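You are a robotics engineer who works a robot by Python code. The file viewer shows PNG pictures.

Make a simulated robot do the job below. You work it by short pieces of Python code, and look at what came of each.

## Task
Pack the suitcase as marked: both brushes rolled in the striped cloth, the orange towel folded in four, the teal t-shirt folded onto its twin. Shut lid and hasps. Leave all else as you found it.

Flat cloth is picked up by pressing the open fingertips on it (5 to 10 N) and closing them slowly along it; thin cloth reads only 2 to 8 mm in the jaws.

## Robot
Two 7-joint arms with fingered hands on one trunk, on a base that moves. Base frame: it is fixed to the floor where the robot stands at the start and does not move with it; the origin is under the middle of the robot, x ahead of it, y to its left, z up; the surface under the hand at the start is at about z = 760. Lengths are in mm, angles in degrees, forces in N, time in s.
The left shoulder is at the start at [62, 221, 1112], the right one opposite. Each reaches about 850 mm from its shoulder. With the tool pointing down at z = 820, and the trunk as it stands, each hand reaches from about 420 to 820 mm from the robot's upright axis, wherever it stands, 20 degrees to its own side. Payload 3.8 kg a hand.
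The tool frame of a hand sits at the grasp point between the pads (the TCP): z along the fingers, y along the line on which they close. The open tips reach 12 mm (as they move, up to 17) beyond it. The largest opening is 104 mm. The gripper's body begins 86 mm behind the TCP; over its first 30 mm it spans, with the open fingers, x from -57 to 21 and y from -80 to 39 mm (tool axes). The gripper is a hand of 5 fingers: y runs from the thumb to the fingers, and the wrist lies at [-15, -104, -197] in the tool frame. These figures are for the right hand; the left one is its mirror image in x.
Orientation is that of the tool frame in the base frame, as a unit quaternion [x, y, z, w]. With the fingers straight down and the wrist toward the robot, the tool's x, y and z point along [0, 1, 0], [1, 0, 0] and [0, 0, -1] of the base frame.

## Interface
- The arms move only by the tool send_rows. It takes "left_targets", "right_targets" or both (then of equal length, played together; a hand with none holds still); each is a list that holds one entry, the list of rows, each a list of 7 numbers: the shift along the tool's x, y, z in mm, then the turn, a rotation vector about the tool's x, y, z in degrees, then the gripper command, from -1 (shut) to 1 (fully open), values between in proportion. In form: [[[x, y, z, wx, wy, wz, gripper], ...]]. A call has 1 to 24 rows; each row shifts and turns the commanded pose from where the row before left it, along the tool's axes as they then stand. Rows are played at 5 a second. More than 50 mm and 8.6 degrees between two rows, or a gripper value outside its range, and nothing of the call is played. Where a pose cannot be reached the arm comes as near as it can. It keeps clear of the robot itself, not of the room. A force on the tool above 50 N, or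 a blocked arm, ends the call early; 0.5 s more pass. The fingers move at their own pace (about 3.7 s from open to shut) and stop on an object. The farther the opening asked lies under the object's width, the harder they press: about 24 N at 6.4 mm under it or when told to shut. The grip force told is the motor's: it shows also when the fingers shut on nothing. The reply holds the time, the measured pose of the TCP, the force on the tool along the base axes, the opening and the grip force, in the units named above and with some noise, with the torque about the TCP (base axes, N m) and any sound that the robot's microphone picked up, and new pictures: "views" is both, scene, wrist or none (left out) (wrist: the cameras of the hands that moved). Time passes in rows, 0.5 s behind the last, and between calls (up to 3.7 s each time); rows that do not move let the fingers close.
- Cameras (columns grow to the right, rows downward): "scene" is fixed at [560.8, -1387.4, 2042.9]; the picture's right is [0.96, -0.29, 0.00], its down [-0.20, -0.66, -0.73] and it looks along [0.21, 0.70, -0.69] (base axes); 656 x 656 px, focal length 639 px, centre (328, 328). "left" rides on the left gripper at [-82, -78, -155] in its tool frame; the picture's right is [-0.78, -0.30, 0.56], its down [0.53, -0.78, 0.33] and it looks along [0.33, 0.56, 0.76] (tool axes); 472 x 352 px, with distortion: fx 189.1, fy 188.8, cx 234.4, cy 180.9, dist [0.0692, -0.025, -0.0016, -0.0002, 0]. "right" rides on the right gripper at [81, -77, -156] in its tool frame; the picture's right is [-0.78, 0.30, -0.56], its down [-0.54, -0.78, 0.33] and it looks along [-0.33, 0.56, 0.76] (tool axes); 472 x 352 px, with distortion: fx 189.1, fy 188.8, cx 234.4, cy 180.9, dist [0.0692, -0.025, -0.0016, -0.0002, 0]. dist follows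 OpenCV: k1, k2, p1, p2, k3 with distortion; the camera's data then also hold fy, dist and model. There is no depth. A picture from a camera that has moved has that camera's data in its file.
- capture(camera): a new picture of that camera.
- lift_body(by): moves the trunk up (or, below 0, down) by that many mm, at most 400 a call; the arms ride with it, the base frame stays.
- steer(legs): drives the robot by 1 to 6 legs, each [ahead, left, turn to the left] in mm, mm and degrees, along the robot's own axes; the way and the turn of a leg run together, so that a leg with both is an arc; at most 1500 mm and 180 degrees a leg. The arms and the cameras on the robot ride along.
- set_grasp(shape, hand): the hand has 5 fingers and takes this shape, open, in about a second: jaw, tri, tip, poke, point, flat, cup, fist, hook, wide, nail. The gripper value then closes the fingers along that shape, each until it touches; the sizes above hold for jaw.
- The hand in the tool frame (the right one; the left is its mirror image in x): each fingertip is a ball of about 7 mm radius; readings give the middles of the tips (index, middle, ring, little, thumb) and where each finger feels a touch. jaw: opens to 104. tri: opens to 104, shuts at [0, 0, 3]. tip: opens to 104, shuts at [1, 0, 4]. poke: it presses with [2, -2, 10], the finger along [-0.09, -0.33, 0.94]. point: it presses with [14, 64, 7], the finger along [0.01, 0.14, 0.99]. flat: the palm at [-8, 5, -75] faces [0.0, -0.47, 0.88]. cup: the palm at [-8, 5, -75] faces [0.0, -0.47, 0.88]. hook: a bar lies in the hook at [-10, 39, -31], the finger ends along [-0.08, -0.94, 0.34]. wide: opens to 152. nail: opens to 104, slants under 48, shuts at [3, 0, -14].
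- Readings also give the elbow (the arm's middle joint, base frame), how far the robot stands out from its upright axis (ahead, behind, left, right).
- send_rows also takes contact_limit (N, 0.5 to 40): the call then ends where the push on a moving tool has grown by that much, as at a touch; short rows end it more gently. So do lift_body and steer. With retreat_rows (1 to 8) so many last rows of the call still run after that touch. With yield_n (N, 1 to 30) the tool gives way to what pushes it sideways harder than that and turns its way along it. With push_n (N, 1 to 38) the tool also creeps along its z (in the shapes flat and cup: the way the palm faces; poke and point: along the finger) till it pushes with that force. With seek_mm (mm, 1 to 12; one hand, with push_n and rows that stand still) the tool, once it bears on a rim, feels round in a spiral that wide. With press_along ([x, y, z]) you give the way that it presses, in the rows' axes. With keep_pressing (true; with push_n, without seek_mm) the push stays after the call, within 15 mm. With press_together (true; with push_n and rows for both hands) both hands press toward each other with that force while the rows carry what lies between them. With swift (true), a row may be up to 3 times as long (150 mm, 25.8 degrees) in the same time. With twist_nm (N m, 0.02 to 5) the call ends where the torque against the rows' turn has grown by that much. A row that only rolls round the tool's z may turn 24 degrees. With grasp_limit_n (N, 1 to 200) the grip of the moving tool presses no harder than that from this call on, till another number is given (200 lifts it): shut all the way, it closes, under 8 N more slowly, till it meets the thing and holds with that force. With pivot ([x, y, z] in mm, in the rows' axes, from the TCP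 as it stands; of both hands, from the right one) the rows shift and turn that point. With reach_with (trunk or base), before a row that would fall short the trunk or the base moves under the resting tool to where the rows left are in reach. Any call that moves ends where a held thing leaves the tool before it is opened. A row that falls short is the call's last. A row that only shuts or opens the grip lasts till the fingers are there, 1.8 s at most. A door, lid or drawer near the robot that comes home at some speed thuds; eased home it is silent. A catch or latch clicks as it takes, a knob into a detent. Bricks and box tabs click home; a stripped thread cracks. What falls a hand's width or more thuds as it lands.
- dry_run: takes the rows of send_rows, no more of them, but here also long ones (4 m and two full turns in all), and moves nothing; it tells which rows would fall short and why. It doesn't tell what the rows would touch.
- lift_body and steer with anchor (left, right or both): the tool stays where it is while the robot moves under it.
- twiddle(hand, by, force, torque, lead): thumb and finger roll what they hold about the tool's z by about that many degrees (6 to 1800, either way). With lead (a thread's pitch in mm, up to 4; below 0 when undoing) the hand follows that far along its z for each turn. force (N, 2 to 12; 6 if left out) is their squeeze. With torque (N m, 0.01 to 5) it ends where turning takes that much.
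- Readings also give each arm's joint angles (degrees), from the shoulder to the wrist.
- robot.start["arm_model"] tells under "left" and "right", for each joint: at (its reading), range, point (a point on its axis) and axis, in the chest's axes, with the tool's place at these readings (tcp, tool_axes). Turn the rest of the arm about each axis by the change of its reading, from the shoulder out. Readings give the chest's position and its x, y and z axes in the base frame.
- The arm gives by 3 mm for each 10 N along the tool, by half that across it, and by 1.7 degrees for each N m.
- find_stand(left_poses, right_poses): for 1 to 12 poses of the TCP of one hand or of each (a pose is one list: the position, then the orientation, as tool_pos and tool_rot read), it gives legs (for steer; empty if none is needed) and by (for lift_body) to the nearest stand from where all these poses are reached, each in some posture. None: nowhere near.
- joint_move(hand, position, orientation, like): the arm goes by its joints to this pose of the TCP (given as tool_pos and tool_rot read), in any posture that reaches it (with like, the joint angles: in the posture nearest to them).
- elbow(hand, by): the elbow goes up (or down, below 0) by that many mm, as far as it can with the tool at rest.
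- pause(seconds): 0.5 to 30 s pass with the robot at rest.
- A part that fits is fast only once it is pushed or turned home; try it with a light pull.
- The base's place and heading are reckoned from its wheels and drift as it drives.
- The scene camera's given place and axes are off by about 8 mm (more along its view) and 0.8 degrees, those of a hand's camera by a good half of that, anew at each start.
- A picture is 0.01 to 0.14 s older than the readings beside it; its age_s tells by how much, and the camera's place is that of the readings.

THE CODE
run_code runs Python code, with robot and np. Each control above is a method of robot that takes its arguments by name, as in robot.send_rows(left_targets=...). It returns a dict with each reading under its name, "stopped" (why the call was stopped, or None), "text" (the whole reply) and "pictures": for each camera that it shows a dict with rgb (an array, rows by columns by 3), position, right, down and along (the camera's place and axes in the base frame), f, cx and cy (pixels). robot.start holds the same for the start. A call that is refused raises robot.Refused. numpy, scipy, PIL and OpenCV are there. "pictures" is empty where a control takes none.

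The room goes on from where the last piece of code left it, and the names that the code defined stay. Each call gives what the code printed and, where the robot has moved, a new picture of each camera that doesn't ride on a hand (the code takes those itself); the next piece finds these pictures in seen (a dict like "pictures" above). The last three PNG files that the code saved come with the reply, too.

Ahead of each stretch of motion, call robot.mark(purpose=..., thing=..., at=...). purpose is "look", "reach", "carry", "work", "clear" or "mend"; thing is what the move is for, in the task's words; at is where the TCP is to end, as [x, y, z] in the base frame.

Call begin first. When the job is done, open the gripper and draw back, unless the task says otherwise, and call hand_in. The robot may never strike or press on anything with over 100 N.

Request:
begin()

```text
The code runs in /workdir/runs/start0.
clock: 0.0
left_tool_pos: [528.0, 27.8, 961.1]
left_tool_rot: [0.708, 0.707, -0.001, 0.003]
left_contact_force: [0.0, 0.0, 0.0]
left_wrist_torque: [0.0, 0.0, 0.0]
left_width: 103.8
left_finger_force: 0.1
left_shape: jaw
left_fingertips: [[-6.4, 57.8, 2.4], [11.2, 58.8, 3.7], [27.7, 60.2, 0.5], [42.7, 57.0, -18.5], [0.0, -58.8, 2.6]]
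left_joint angles: [85.2, 29.2, -66.2, 110.1, 46.2, -97.6, 68.0]
left_elbow: [324.0, 339.8, 1052.9]
right_tool_pos: [435.4, -287.3, 998.2]
right_tool_rot: [0.705, 0.71, 0.001, 0.002]
right_contact_force: [0.0, 0.0, 0.0]
right_wrist_torque: [0.0, 0.0, 0.0]
right_width: 103.8
right_finger_force: 0.1
right_shape: jaw
right_fingertips: [[5.6, 57.9, 3.1], [-11.5, 58.3, 4.0], [-28.0, 59.3, 0.2], [-42.5, 56.8, -19.9], [-0.3, -59.5, 1.6]]
right_joint angles: [26.2, 108.3, -3.7, 135.3, 84.0, -59.6, 49.4]
right_elbow: [66.1, -498.9, 1206.1]
trunk travel left (down, up): [-193.0, 263.0]
robot x, y, heading: [-0.4, 0.1, 0.0]
stands out: [600.0, 320.0, 410.0, 580.0]
chest position: [22.8, -0.1, 1118.6]
chest axes: [[0.9834, 0.0, -0.1815], [0.0, 1.0, 0.0001], [0.1815, -0.0001, 0.9834]]
at 0 s; pictures: scene
```

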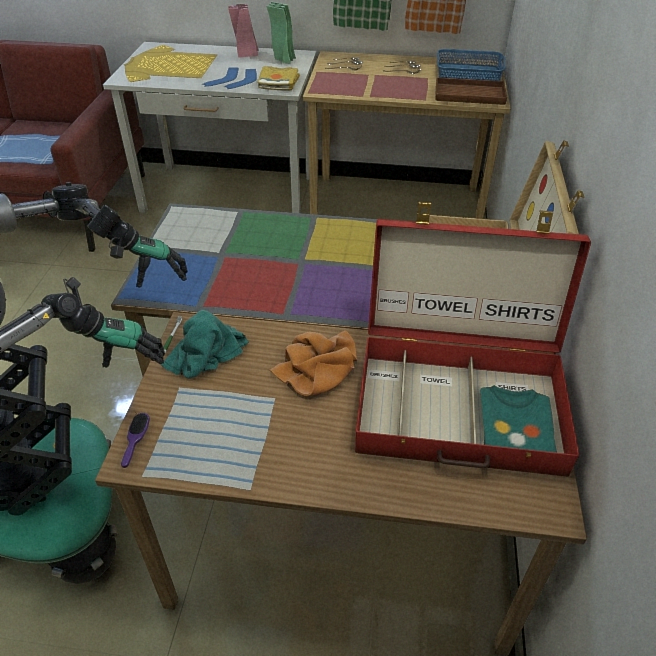

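```python
import numpy as np, cv2, json
from PIL import Image
print(robot.start.keys())
print({k:v for k,v in robot.start.items() if k not in ('pictures','text')})
p=robot.start['pictures']
for k,v in p.items(): print(k,{a:b for a,b in v.items() if a!='rgb'})
sc=p['scene']['rgb']
Image.fromarray(sc[280:560,80:380]).resize((1200,1120),Image.BICUBIC).save('a.png')
l=robot.capture(camera='left'); r=robot.capture(camera='right')
print(l.keys())
print(l['text'])
Image.fromarray(l['pictures']['left']['rgb']).resize((944,704),Image.BICUBIC).save('b.png')
Image.fromarray(r['pictures']['right']['rgb']).resize((944,704),Image.BICUBIC).save('c.png')
```

```text
dict_keys(['stopped', 'text', 'clock', 'left_tool_pos', 'left_tool_rot', 'left_contact_force', 'left_wrist_torque', 'left_width', 'left_finger_force', 'left_shape', 'left_fingertips', 'left_joint angles', 'left_elbow', 'right_tool_pos', 'right_tool_rot', 'right_contact_force', 'right_wrist_torque', 'right_width', 'right_finger_force', 'right_shape', 'right_fingertips', 'right_joint angles', 'right_elbow', 'trunk travel left (down, up)', 'robot x, y, heading', 'stands out', 'chest position', 'chest axes', 'pictures', 'arm_model'])
{'stopped': None, 'clock': 0.0, 'left_tool_pos': [528.0, 27.8, 961.1], 'left_tool_rot': [0.708, 0.707, -0.001, 0.003], 'left_contact_force': [0.0, 0.0, 0.0], 'left_wrist_torque': [0.0, 0.0, 0.0], 'left_width': 103.8, 'left_finger_force': 0.1, 'left_shape': 'jaw', 'left_fingertips': [[-6.4, 57.8, 2.4], [11.2, 58.8, 3.7], [27.7, 60.2, 0.5], [42.7, 57.0, -18.5], [0.0, -58.8, 2.6]], 'left_joint angles': [85.2, 29.2, -66.2, 110.1, 46.2, -97.6, 68.0], 'left_elbow': [324.0, 339.8, 1052.9], 'right_tool_pos': [435.4, -287.3, 998.2], 'right_tool_rot': [0.705, 0.71, 0.001, 0.002], 'right_contact_force': [0.0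, 0.0, 0.0], 'right_wrist_torque': [0.0, 0.0, 0.0], 'right_width': 103.8, 'right_finger_force': 0.1, 'right_shape': 'jaw', 'right_fingertips': [[5.6, 57.9, 3.1], [-11.5, 58.3, 4.0], [-28.0, 59.3, 0.2], [-42.5, 56.8, -19.9], [-0.3, -59.5, 1.6]], 'right_joint angles': [26.2, 108.3, -3.7, 135.3, 84.0, -59.6, 49.4], 'right_elbow': [66.1, -498.9, 1206.1], 'trunk travel left (down, up)': [-193.0, 263.0], 'robot x, y, heading': [-0.4, 0.1, 0.0], 'stands out': [600.0, 320.0, 410.0, 580.0], 'chest position': [22.8, -0.1, 1118.6], 'chest axes': [[0.9834, 0.0, -0.1815], [0.0, 1.0, 0.0001], [0.1815, -0.0001, 0.9834]], 'arm_model': {'left': {'at': [85.18, 29.16, -66.21, 110.12, 46.22, -97.62, 68.04], 'range': [[-66.0, 170.0], [-23.0, 147.0], [-147.0, 147.0], [2.0, 144.0], [-164.0, 164.0], [-115.0, 115.0], [-172.0, 172.0]], 'point': [[39.7, 152.2, 0.2], [39.7, 221.2, 0.2], [115.9, 263.9, -6.2], [307.9, 339.8, -10.4], [352.7, 248.9, 29.9], [386.0, 44.2, 111.9], [426.7, 43.9, 74.8]], 'axis': [[0.0, -1.0, 0.0001], [0.0838, 0.0001, 0.9965], [-0.8702, -0.4873, 0.0732], [0.1192, -0.3523, -0.9282], [-0.1497, 0.9179, -0.3676], [-0.6261, -0.3757, -0.6832], [-0.7387, 0.0051, 0.6741]], 'slides': [False, False, False, False, False, False, False], 'tcp': [525.0, 28.0, -62.7], 'tool_axes': [[0.0025, 1.0, -0.0048], [0.9829, -0.0016, 0.1843], [0.1843, -0.0052, -0.9829]]}, 'right': {'at': [26.24, 108.31, -3.7, 135.25, 83.95, -59.56, 49.38], 'range': [[-66.0, 170.0], [-23.0, 147.0], [-147.0, 147.0], [2.0, 144.0], [-164.0, 164.0], [-115.0, 115.0], [-172.0, 172.0]], 'point': [[39.7, -152.0, 0.2], [39.7, -221.0, 0.2], [27.5, -304.2, 24.9], [26.4, -498.9, 93.9], [121.3, -449.8, 115.5], [288.1, -302.6, 131.5], [328.8, -302.4, 94.5]], 'axis': [[0.0, -1.0, 0.0001], [-0.8968, 0.0, -0.4424], [-0.139, -0.9494, 0.2817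], [-0.3612, 0.3135, 0.8782], [0.7478, 0.66, 0.072], [0.5159, -0.6459, 0.5627], [0.7391, 0.0036, -0.6736]], 'slides': [False, False, False, False, False, False, False], 'tcp': [427.1, -287.0, -43.0], 'tool_axes': [[-0.0072, 1.0, -0.0026], [0.9827, 0.0075, 0.1849], [0.1849, -0.0012, -0.9828]]}}}
scene {'position': array([  560.8, -1387.4,  2042.9]), 'right': array([ 0.9564, -0.2921,  0.    ]), 'down': array([-0.2002, -0.6557, -0.728 ]), 'along': array([ 0.2126,  0.6963, -0.6856]), 'f': 638.9, 'cx': 328.0, 'cy': 328.0, 'age_s': 0.14}
right {'position': array([ 356. , -207.2, 1153.7]), 'right': array([ 0.2998, -0.7734,  0.5586]), 'down': array([-0.7722, -0.5405, -0.334 ]), 'along': array([ 0.5602, -0.3312, -0.7592]), 'f': 189.1, 'cx': 234.4, 'cy': 180.9, 'fy': 188.8, 'dist': array([ 0.0692, -0.025 , -0.0016, -0.0002,  0.    ]), 'model': 'radial', 'age_s': 0.123}
left {'position': array([ 451.1,  -53. , 1115.8]), 'right': array([-0.2965, -0.7784, -0.5533]), 'down': array([-0.7748,  0.5348, -0.3372]), 'along': array([ 0.5584,  0.3288, -0.7617]), 'f': 189.1, 'cx': 234.4, 'cy': 180.9, 'fy': 188.8, 'dist': array([ 0.0692, -0.025 , -0.0016, -0.0002,  0.    ]), 'model': 'radial', 'age_s': 0.131}
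dict_keys(['stopped', 'text', 'taken', 'pictures'])
taken
at 0 s; pictures: a.png, b.png, c.png
```

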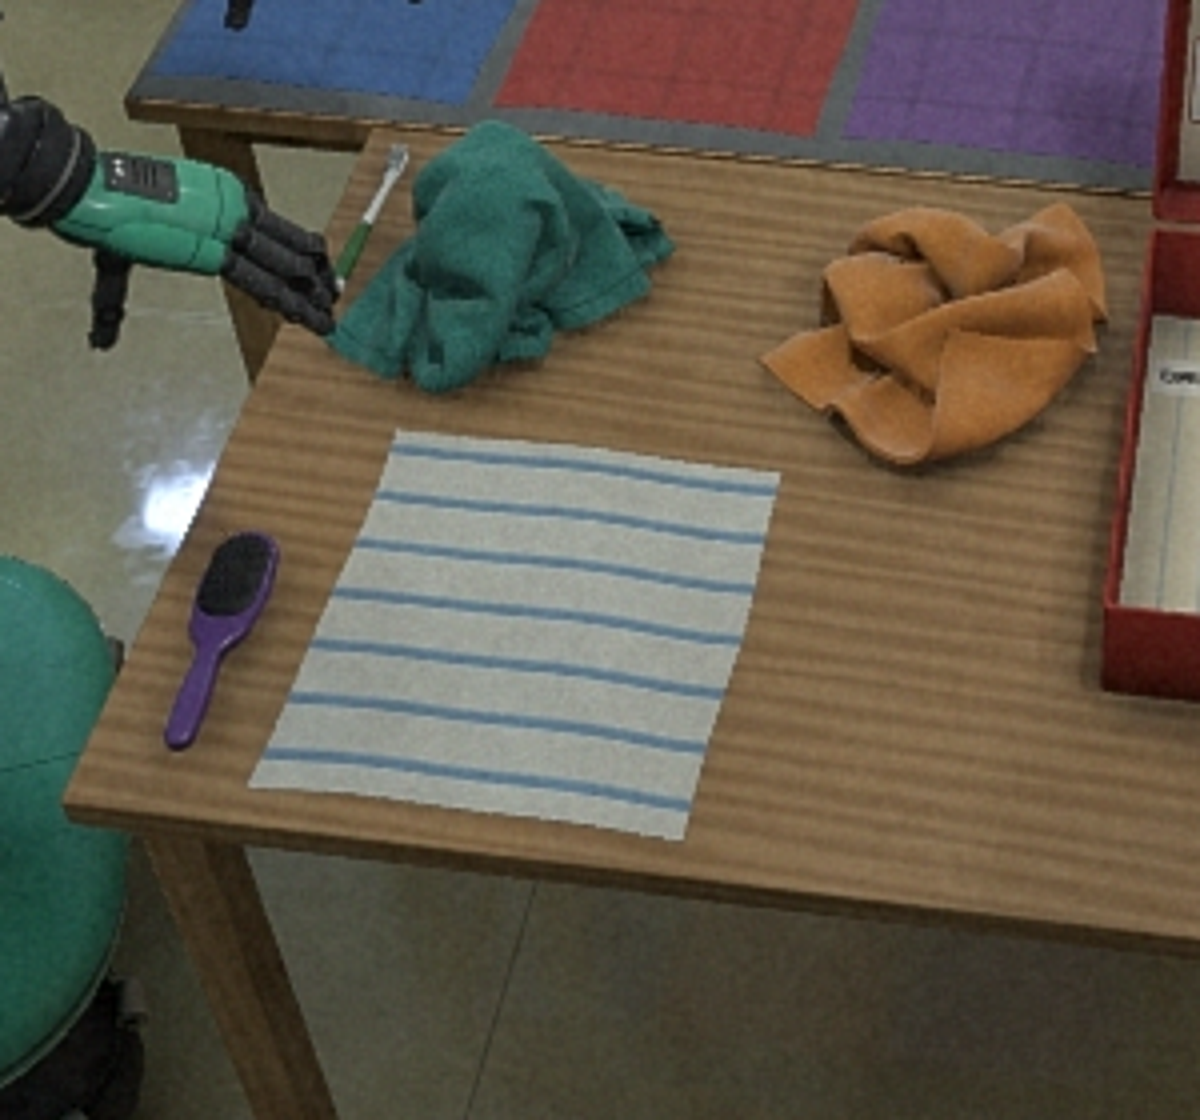

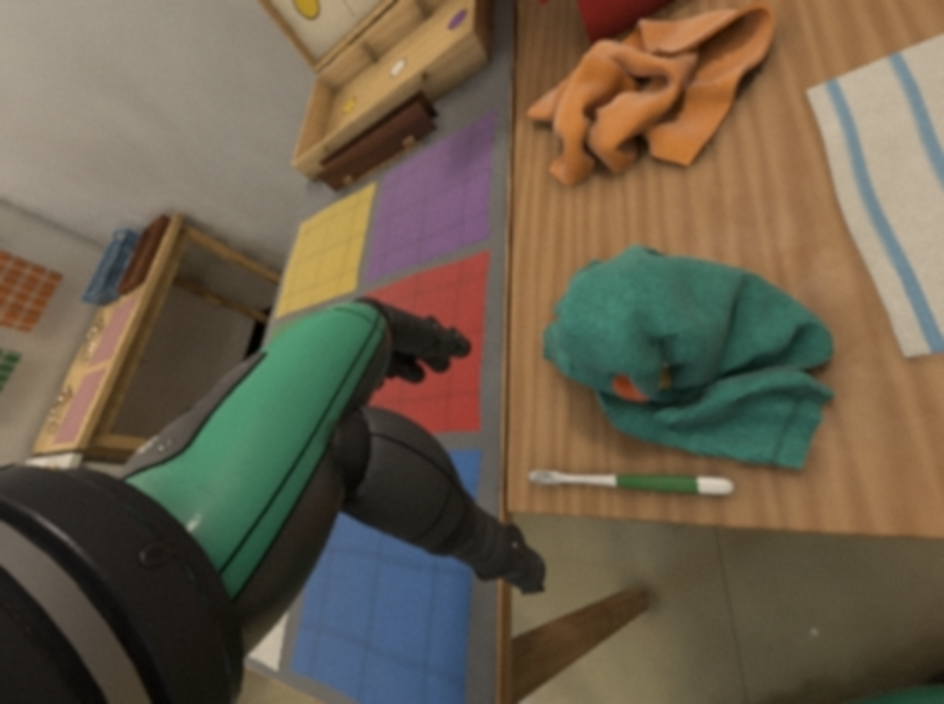

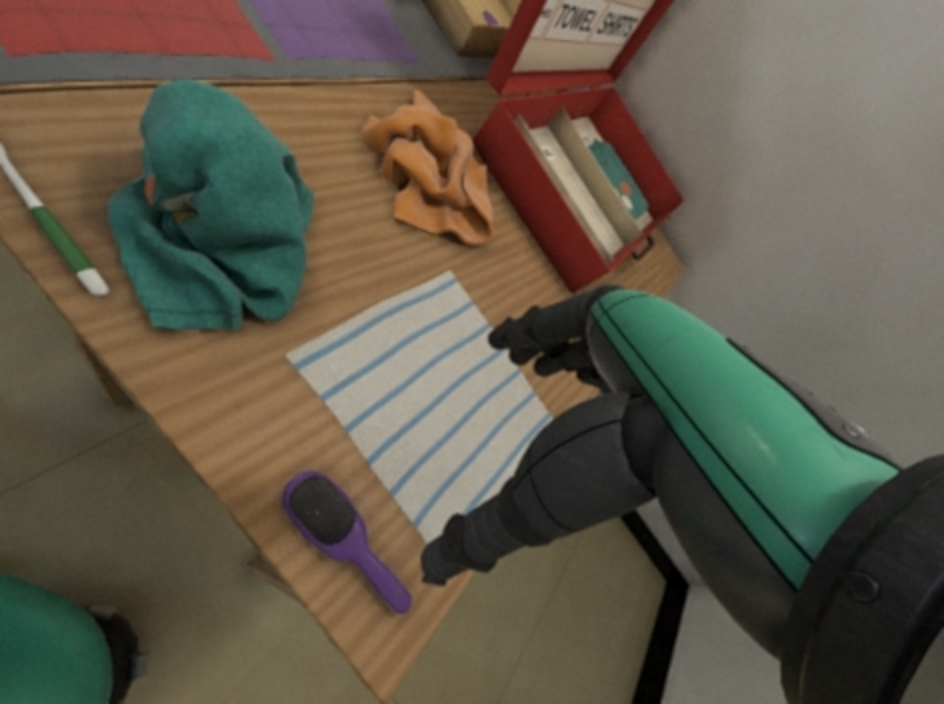

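```python
from scipy.spatial.transform import Rotation as R, Slerp
from PIL import ImageDraw
np.set_printoptions(precision=1,suppress=True,linewidth=160)
def proj(c,P):
    P=np.asarray(P,float); d=P-np.asarray(c['position'])
    x=d@np.asarray(c['right']); y=d@np.asarray(c['down']); z=d@np.asarray(c['along'])
    z=np.where(z>1e-3,z,np.nan)
    x=x/z;y=y/z
    if 'dist' in c:
        k1,k2,p1,p2,k3=c['dist']; r2=x*x+y*y
        bad=r2>3.2
        f=1+k1*r2+k2*r2*r2+k3*r2**3
        x,y=x*f+2*p1*x*y+p2*(r2+2*x*x), y*f+p1*(r2+2*y*y)+2*p2*x*y
        x=np.where(bad,np.nan,x)
    return np.stack([c['f']*x+c['cx'],c.get('fy',c['f'])*y+c['cy']],-1)
def ray(c,u,v):
    x=(u-c['cx'])/c['f'];y=(v-c['cy'])/c.get('fy',c['f'])
    if 'dist' in c:
        K=np.array([[c['f'],0,c['cx']],[0,c['fy'],c['cy']],[0,0,1.]])
        x,y=cv2.undistortPointsIter(np.array([[[u,v]]],float),K,np.asarray(c['dist'],float),None,None,(3,100,1e-9))[0,0]
    d=x*np.asarray(c['right'])+y*np.asarray(c['down'])+np.asarray(c['along'])
    return d/np.linalg.norm(d)
def bp(c,u,v,z=760):
    d=ray(c,u,v);o=np.asarray(c['position']);return o+d*(z-o[2])/d[2]
def tri(obs):
    A=np.zeros((3,3));b=np.zeros(3)
    for c,u,v in obs:
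        d=ray(c,u,v);M=np.eye(3)-np.outer(d,d);A+=M;b+=M@np.asarray(c['position'])
    P=np.linalg.solve(A,b)
    return P,[float(np.linalg.norm(np.cross(P-np.asarray(c['position']),ray(c,u,v)))) for c,u,v in obs]
def ortho(c,x0,x1,y0,y1,z=760,s=1.0,grid=100,name=None):
    xs=np.arange(x0,x1,1/s);ys=np.arange(y1,y0,-1/s)
    X,Y=np.meshgrid(xs,ys);P=np.stack([X,Y,np.full_like(X,z,dtype=float)],-1)
    uv=np.nan_to_num(proj(c,P),nan=-100).astype(np.float32)
    im=cv2.remap(c['rgb'],uv[...,0]-0.5*0,uv[...,1]-0.5*0,cv2.INTER_CUBIC)
    im=Image.fromarray(im);d=ImageDraw.Draw(im,'RGBA')
    if grid:
        for x in range(int(np.ceil(x0/grid))*grid,int(x1),grid):
            d.line([((x-x0)*s,0),((x-x0)*s,im.size[1])],fill=(255,255,255,70));d.text(((x-x0)*s+2,2),str(x),fill=(255,255,0))
        for y in range(int(np.ceil(y0/grid))*grid,int(y1),grid):
            d.line([(0,(y1-y)*s),(im.size[0],(y1-y)*s)],fill=(255,255,255,70));d.text((2,(y1-y)*s+2),str(y),fill=(255,255,0))
    if name: im.save(name)
    return im
S0=p['scene'];L0=p['left'];R0=p['right']
ortho(S0,250,1800,-850,300,s=0.9,name='a.png')
ortho(L0,250,1400,-750,300,s=1,name='b.png')
ortho(R0,250,1400,-750,300,s=1,name='c.png')
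```

```text
at 0 s; pictures: a.png, b.png, c.png
```

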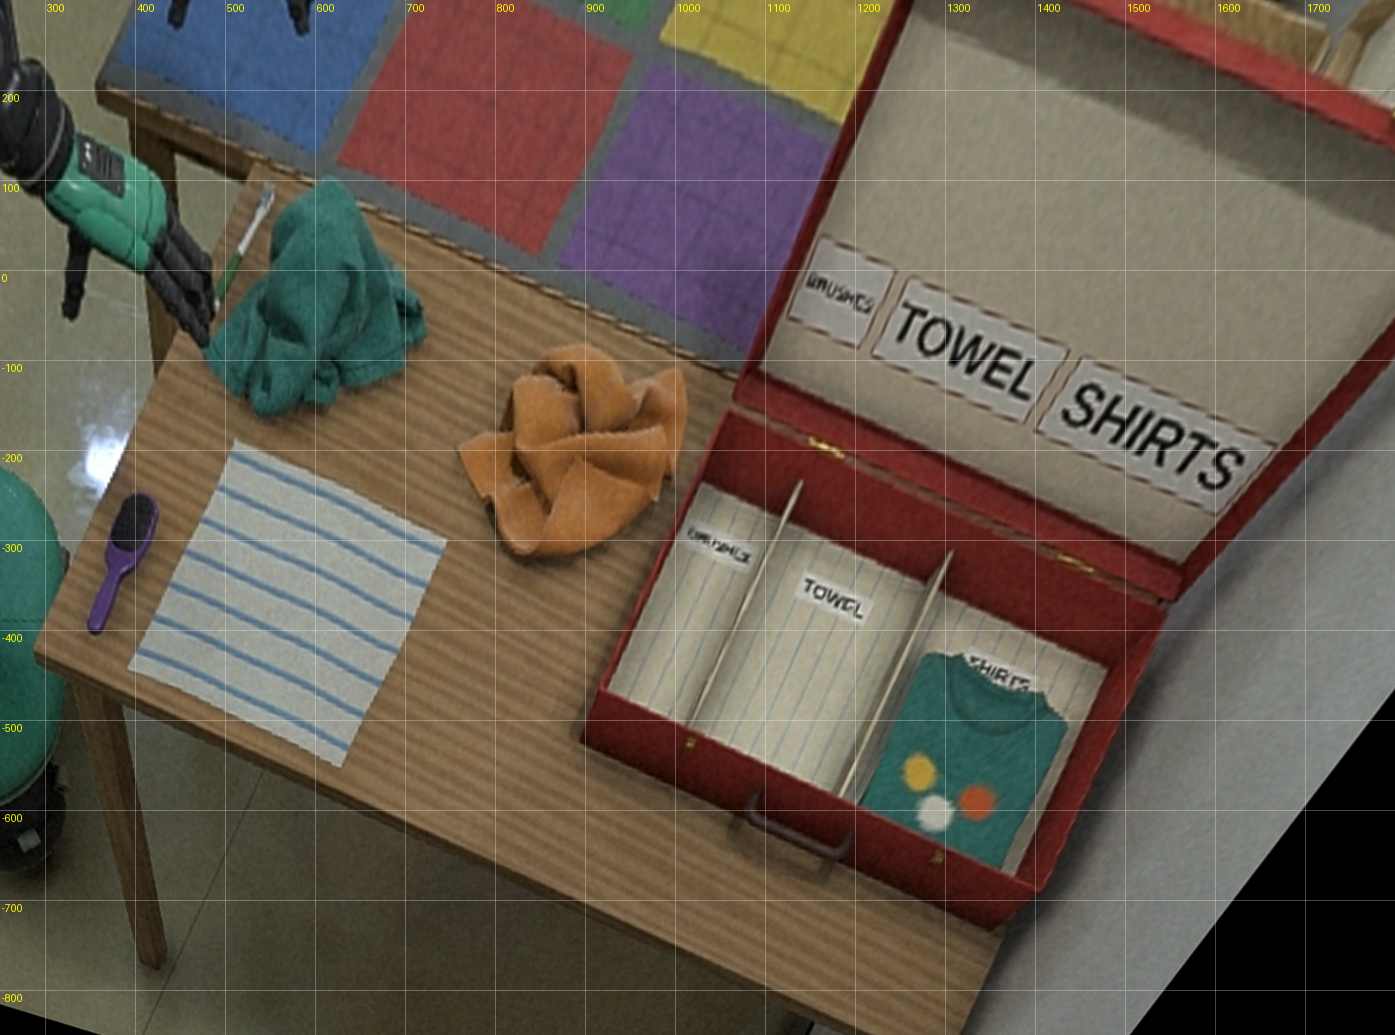

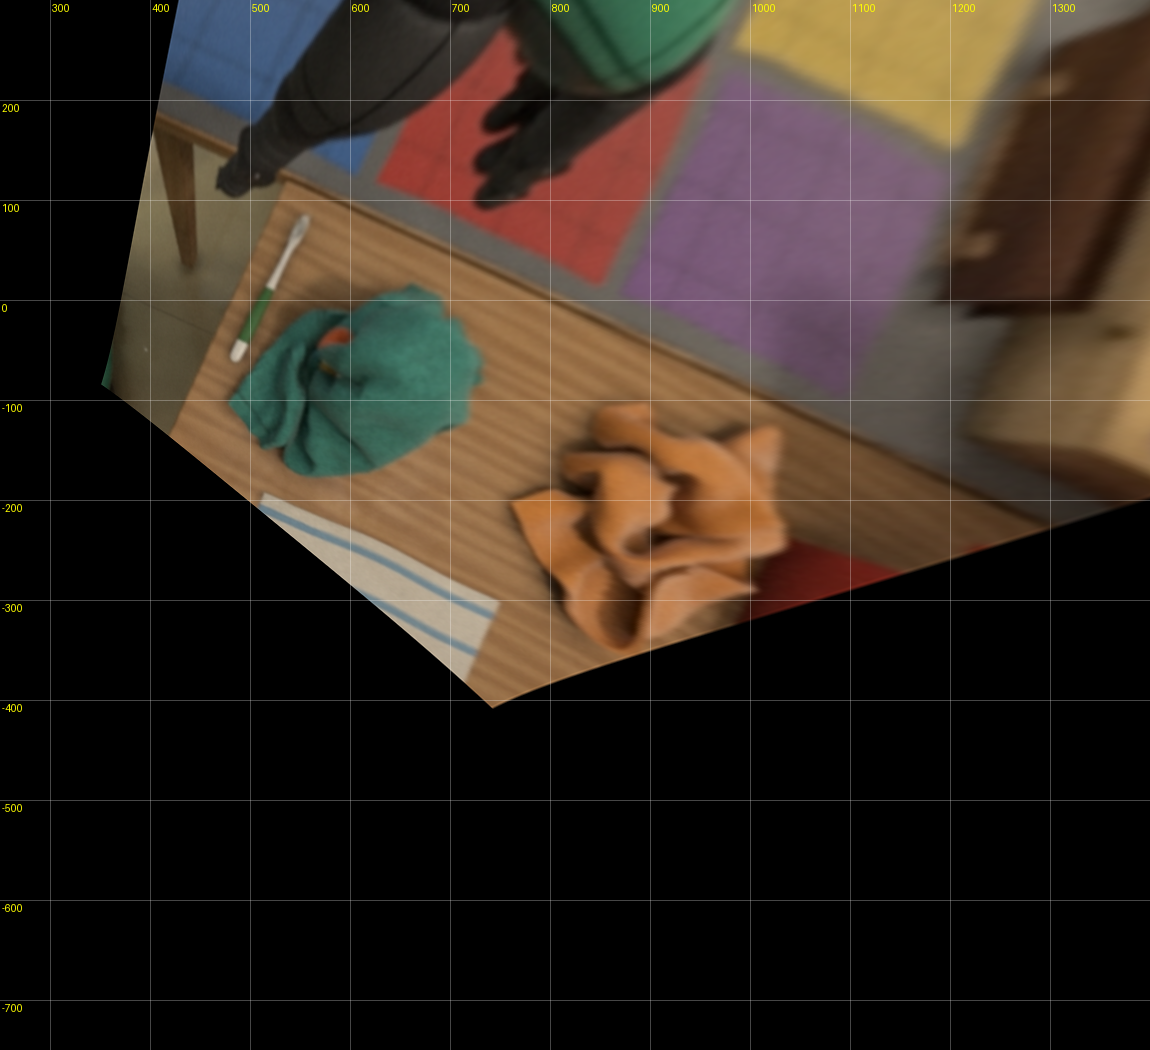

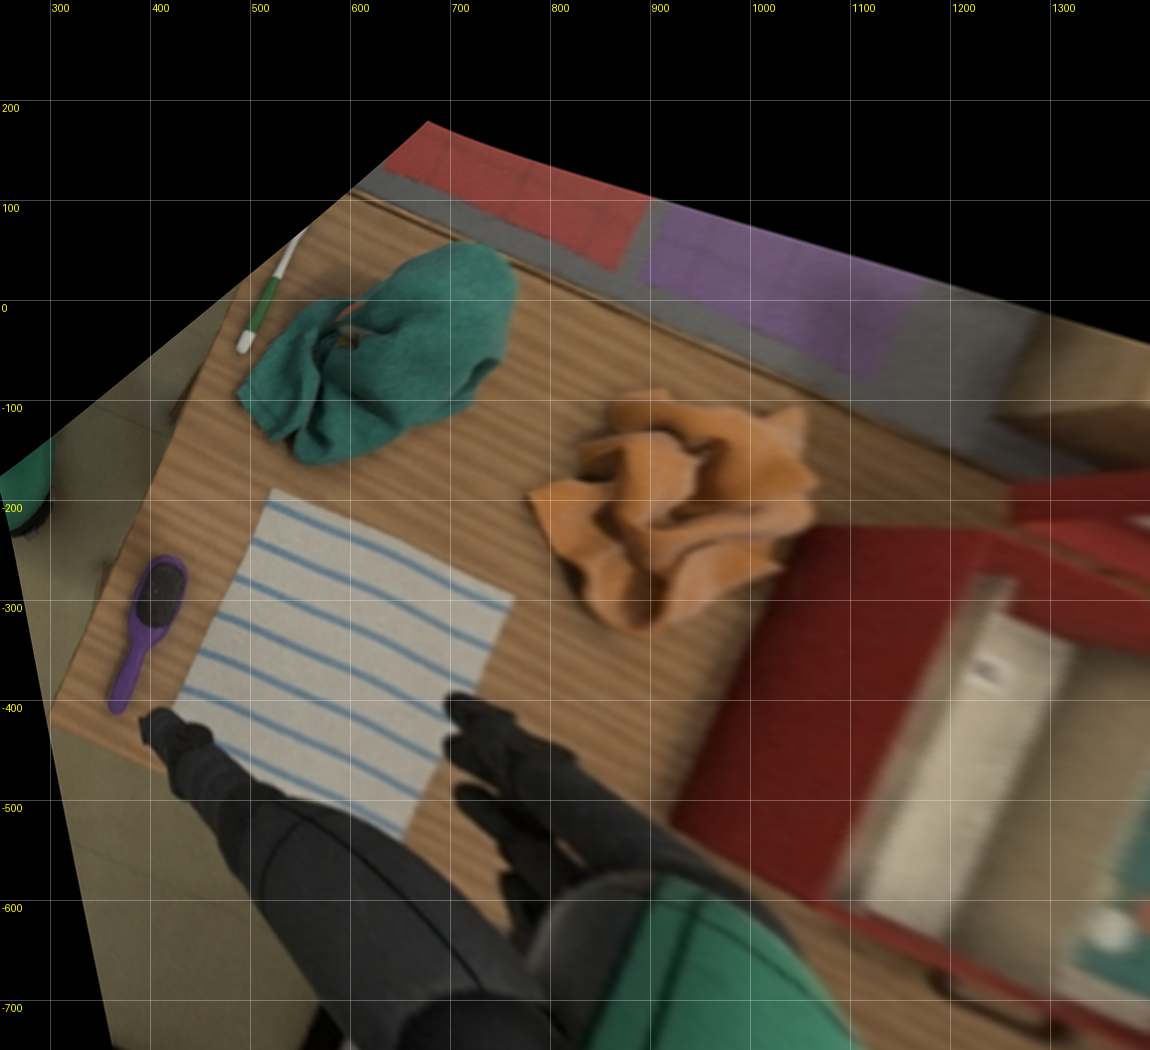

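```python
# average several scene frames to cut the grain
def grab(cam,n=6):
    ps=[robot.capture(camera=cam)['pictures'][cam] for _ in range(n)]
    c=dict(ps[-1]); c['rgb']=np.clip(np.mean([q['rgb'].astype(float) for q in ps],0)+0.5,0,255).astype(np.uint8)
    return c
def crop(c,x0,x1,y0,y1,k,name=None,grid=0,gain=1.0):
    a=np.clip(c['rgb'][y0:y1,x0:x1].astype(float)*gain,0,255).astype(np.uint8)
    im=Image.fromarray(a).resize((int((x1-x0)*k),int((y1-y0)*k)),Image.BICUBIC)
    if grid:
        d=ImageDraw.Draw(im,'RGBA')
        for x in range(int(np.ceil(x0/grid))*grid,x1,grid):
            d.line([((x-x0+.5)*k,0),((x-x0+.5)*k,im.size[1])],fill=(255,255,255,50));d.text(((x-x0+.5)*k+2,2),str(x),fill=(255,255,0))
        for y in range(int(np.ceil(y0/grid))*grid,y1,grid):
            d.line([(0,(y-y0+.5)*k),(im.size[0],(y-y0+.5)*k)],fill=(255,255,255,50));d.text((2,(y-y0+.5)*k+2),str(y),fill=(255,255,0))
    if name: im.save(name)
    return im
S0=grab('scene',10); L0=grab('left',6); R0=grab('right',6)
print(robot.capture(camera='scene')['text'])
crop(S0,340,620,180,500,4,'a.png',20,1.3)
crop(S0,0,340,160,620,3,'b.png',20,1.3)
crop(S0,400,600,130,260,6,'c.png',20,1.3)
```

```text
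taken
at 0 s; pictures: a.png, b.png, c.png
```

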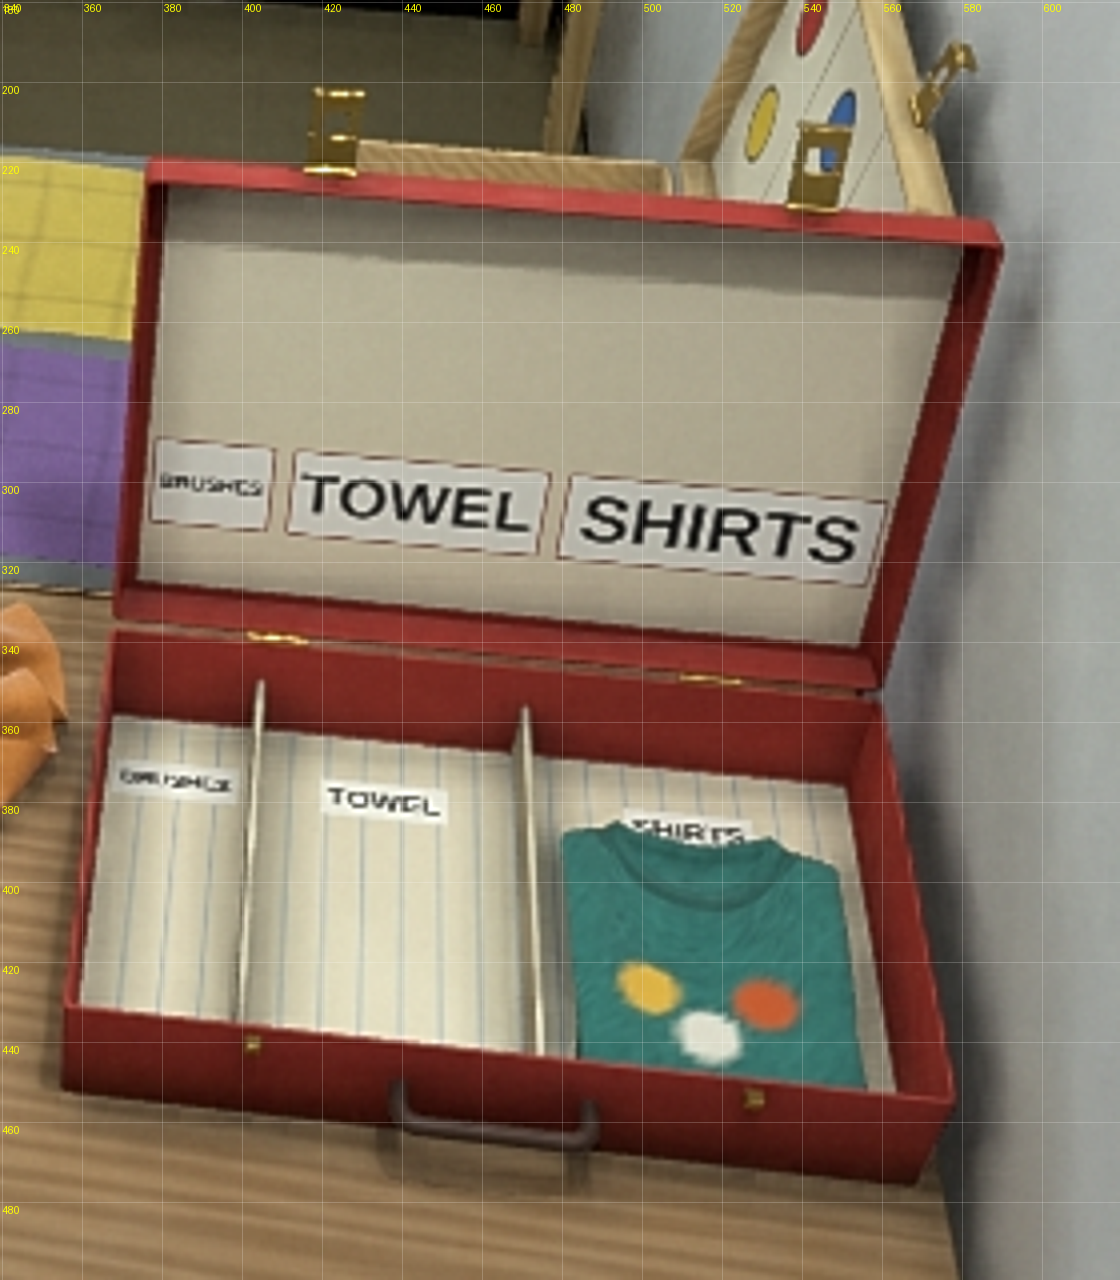

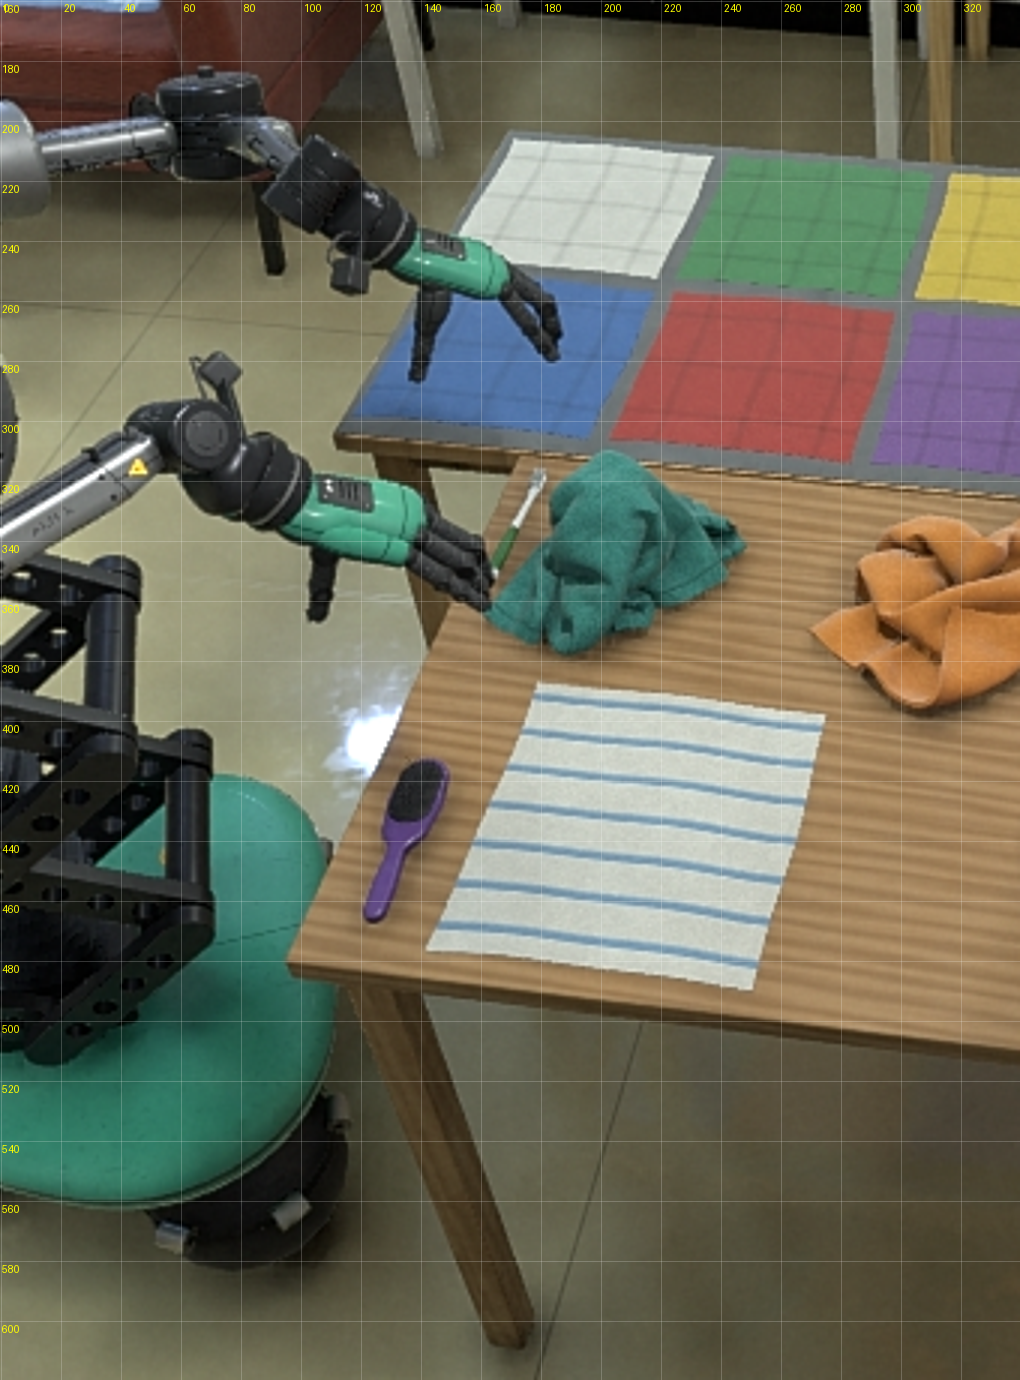

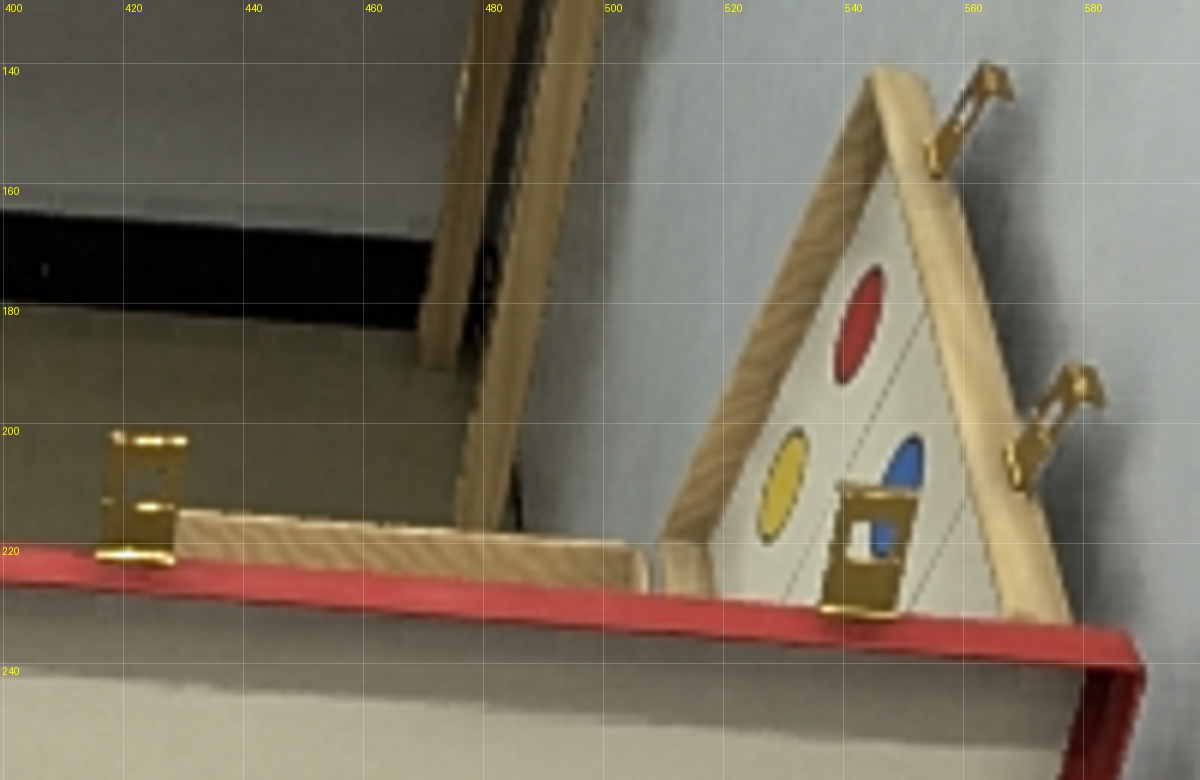

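```python
crop(L0,232,472,0,280,5,'a.png',20,1.2)
crop(R0,0,360,0,352,3.6,'b.png',20,1.2)
crop(S0,85,285,300,500,6,'c.png',10,1.2)
```

```text
at 0 s; pictures: a.png, b.png, c.png
```

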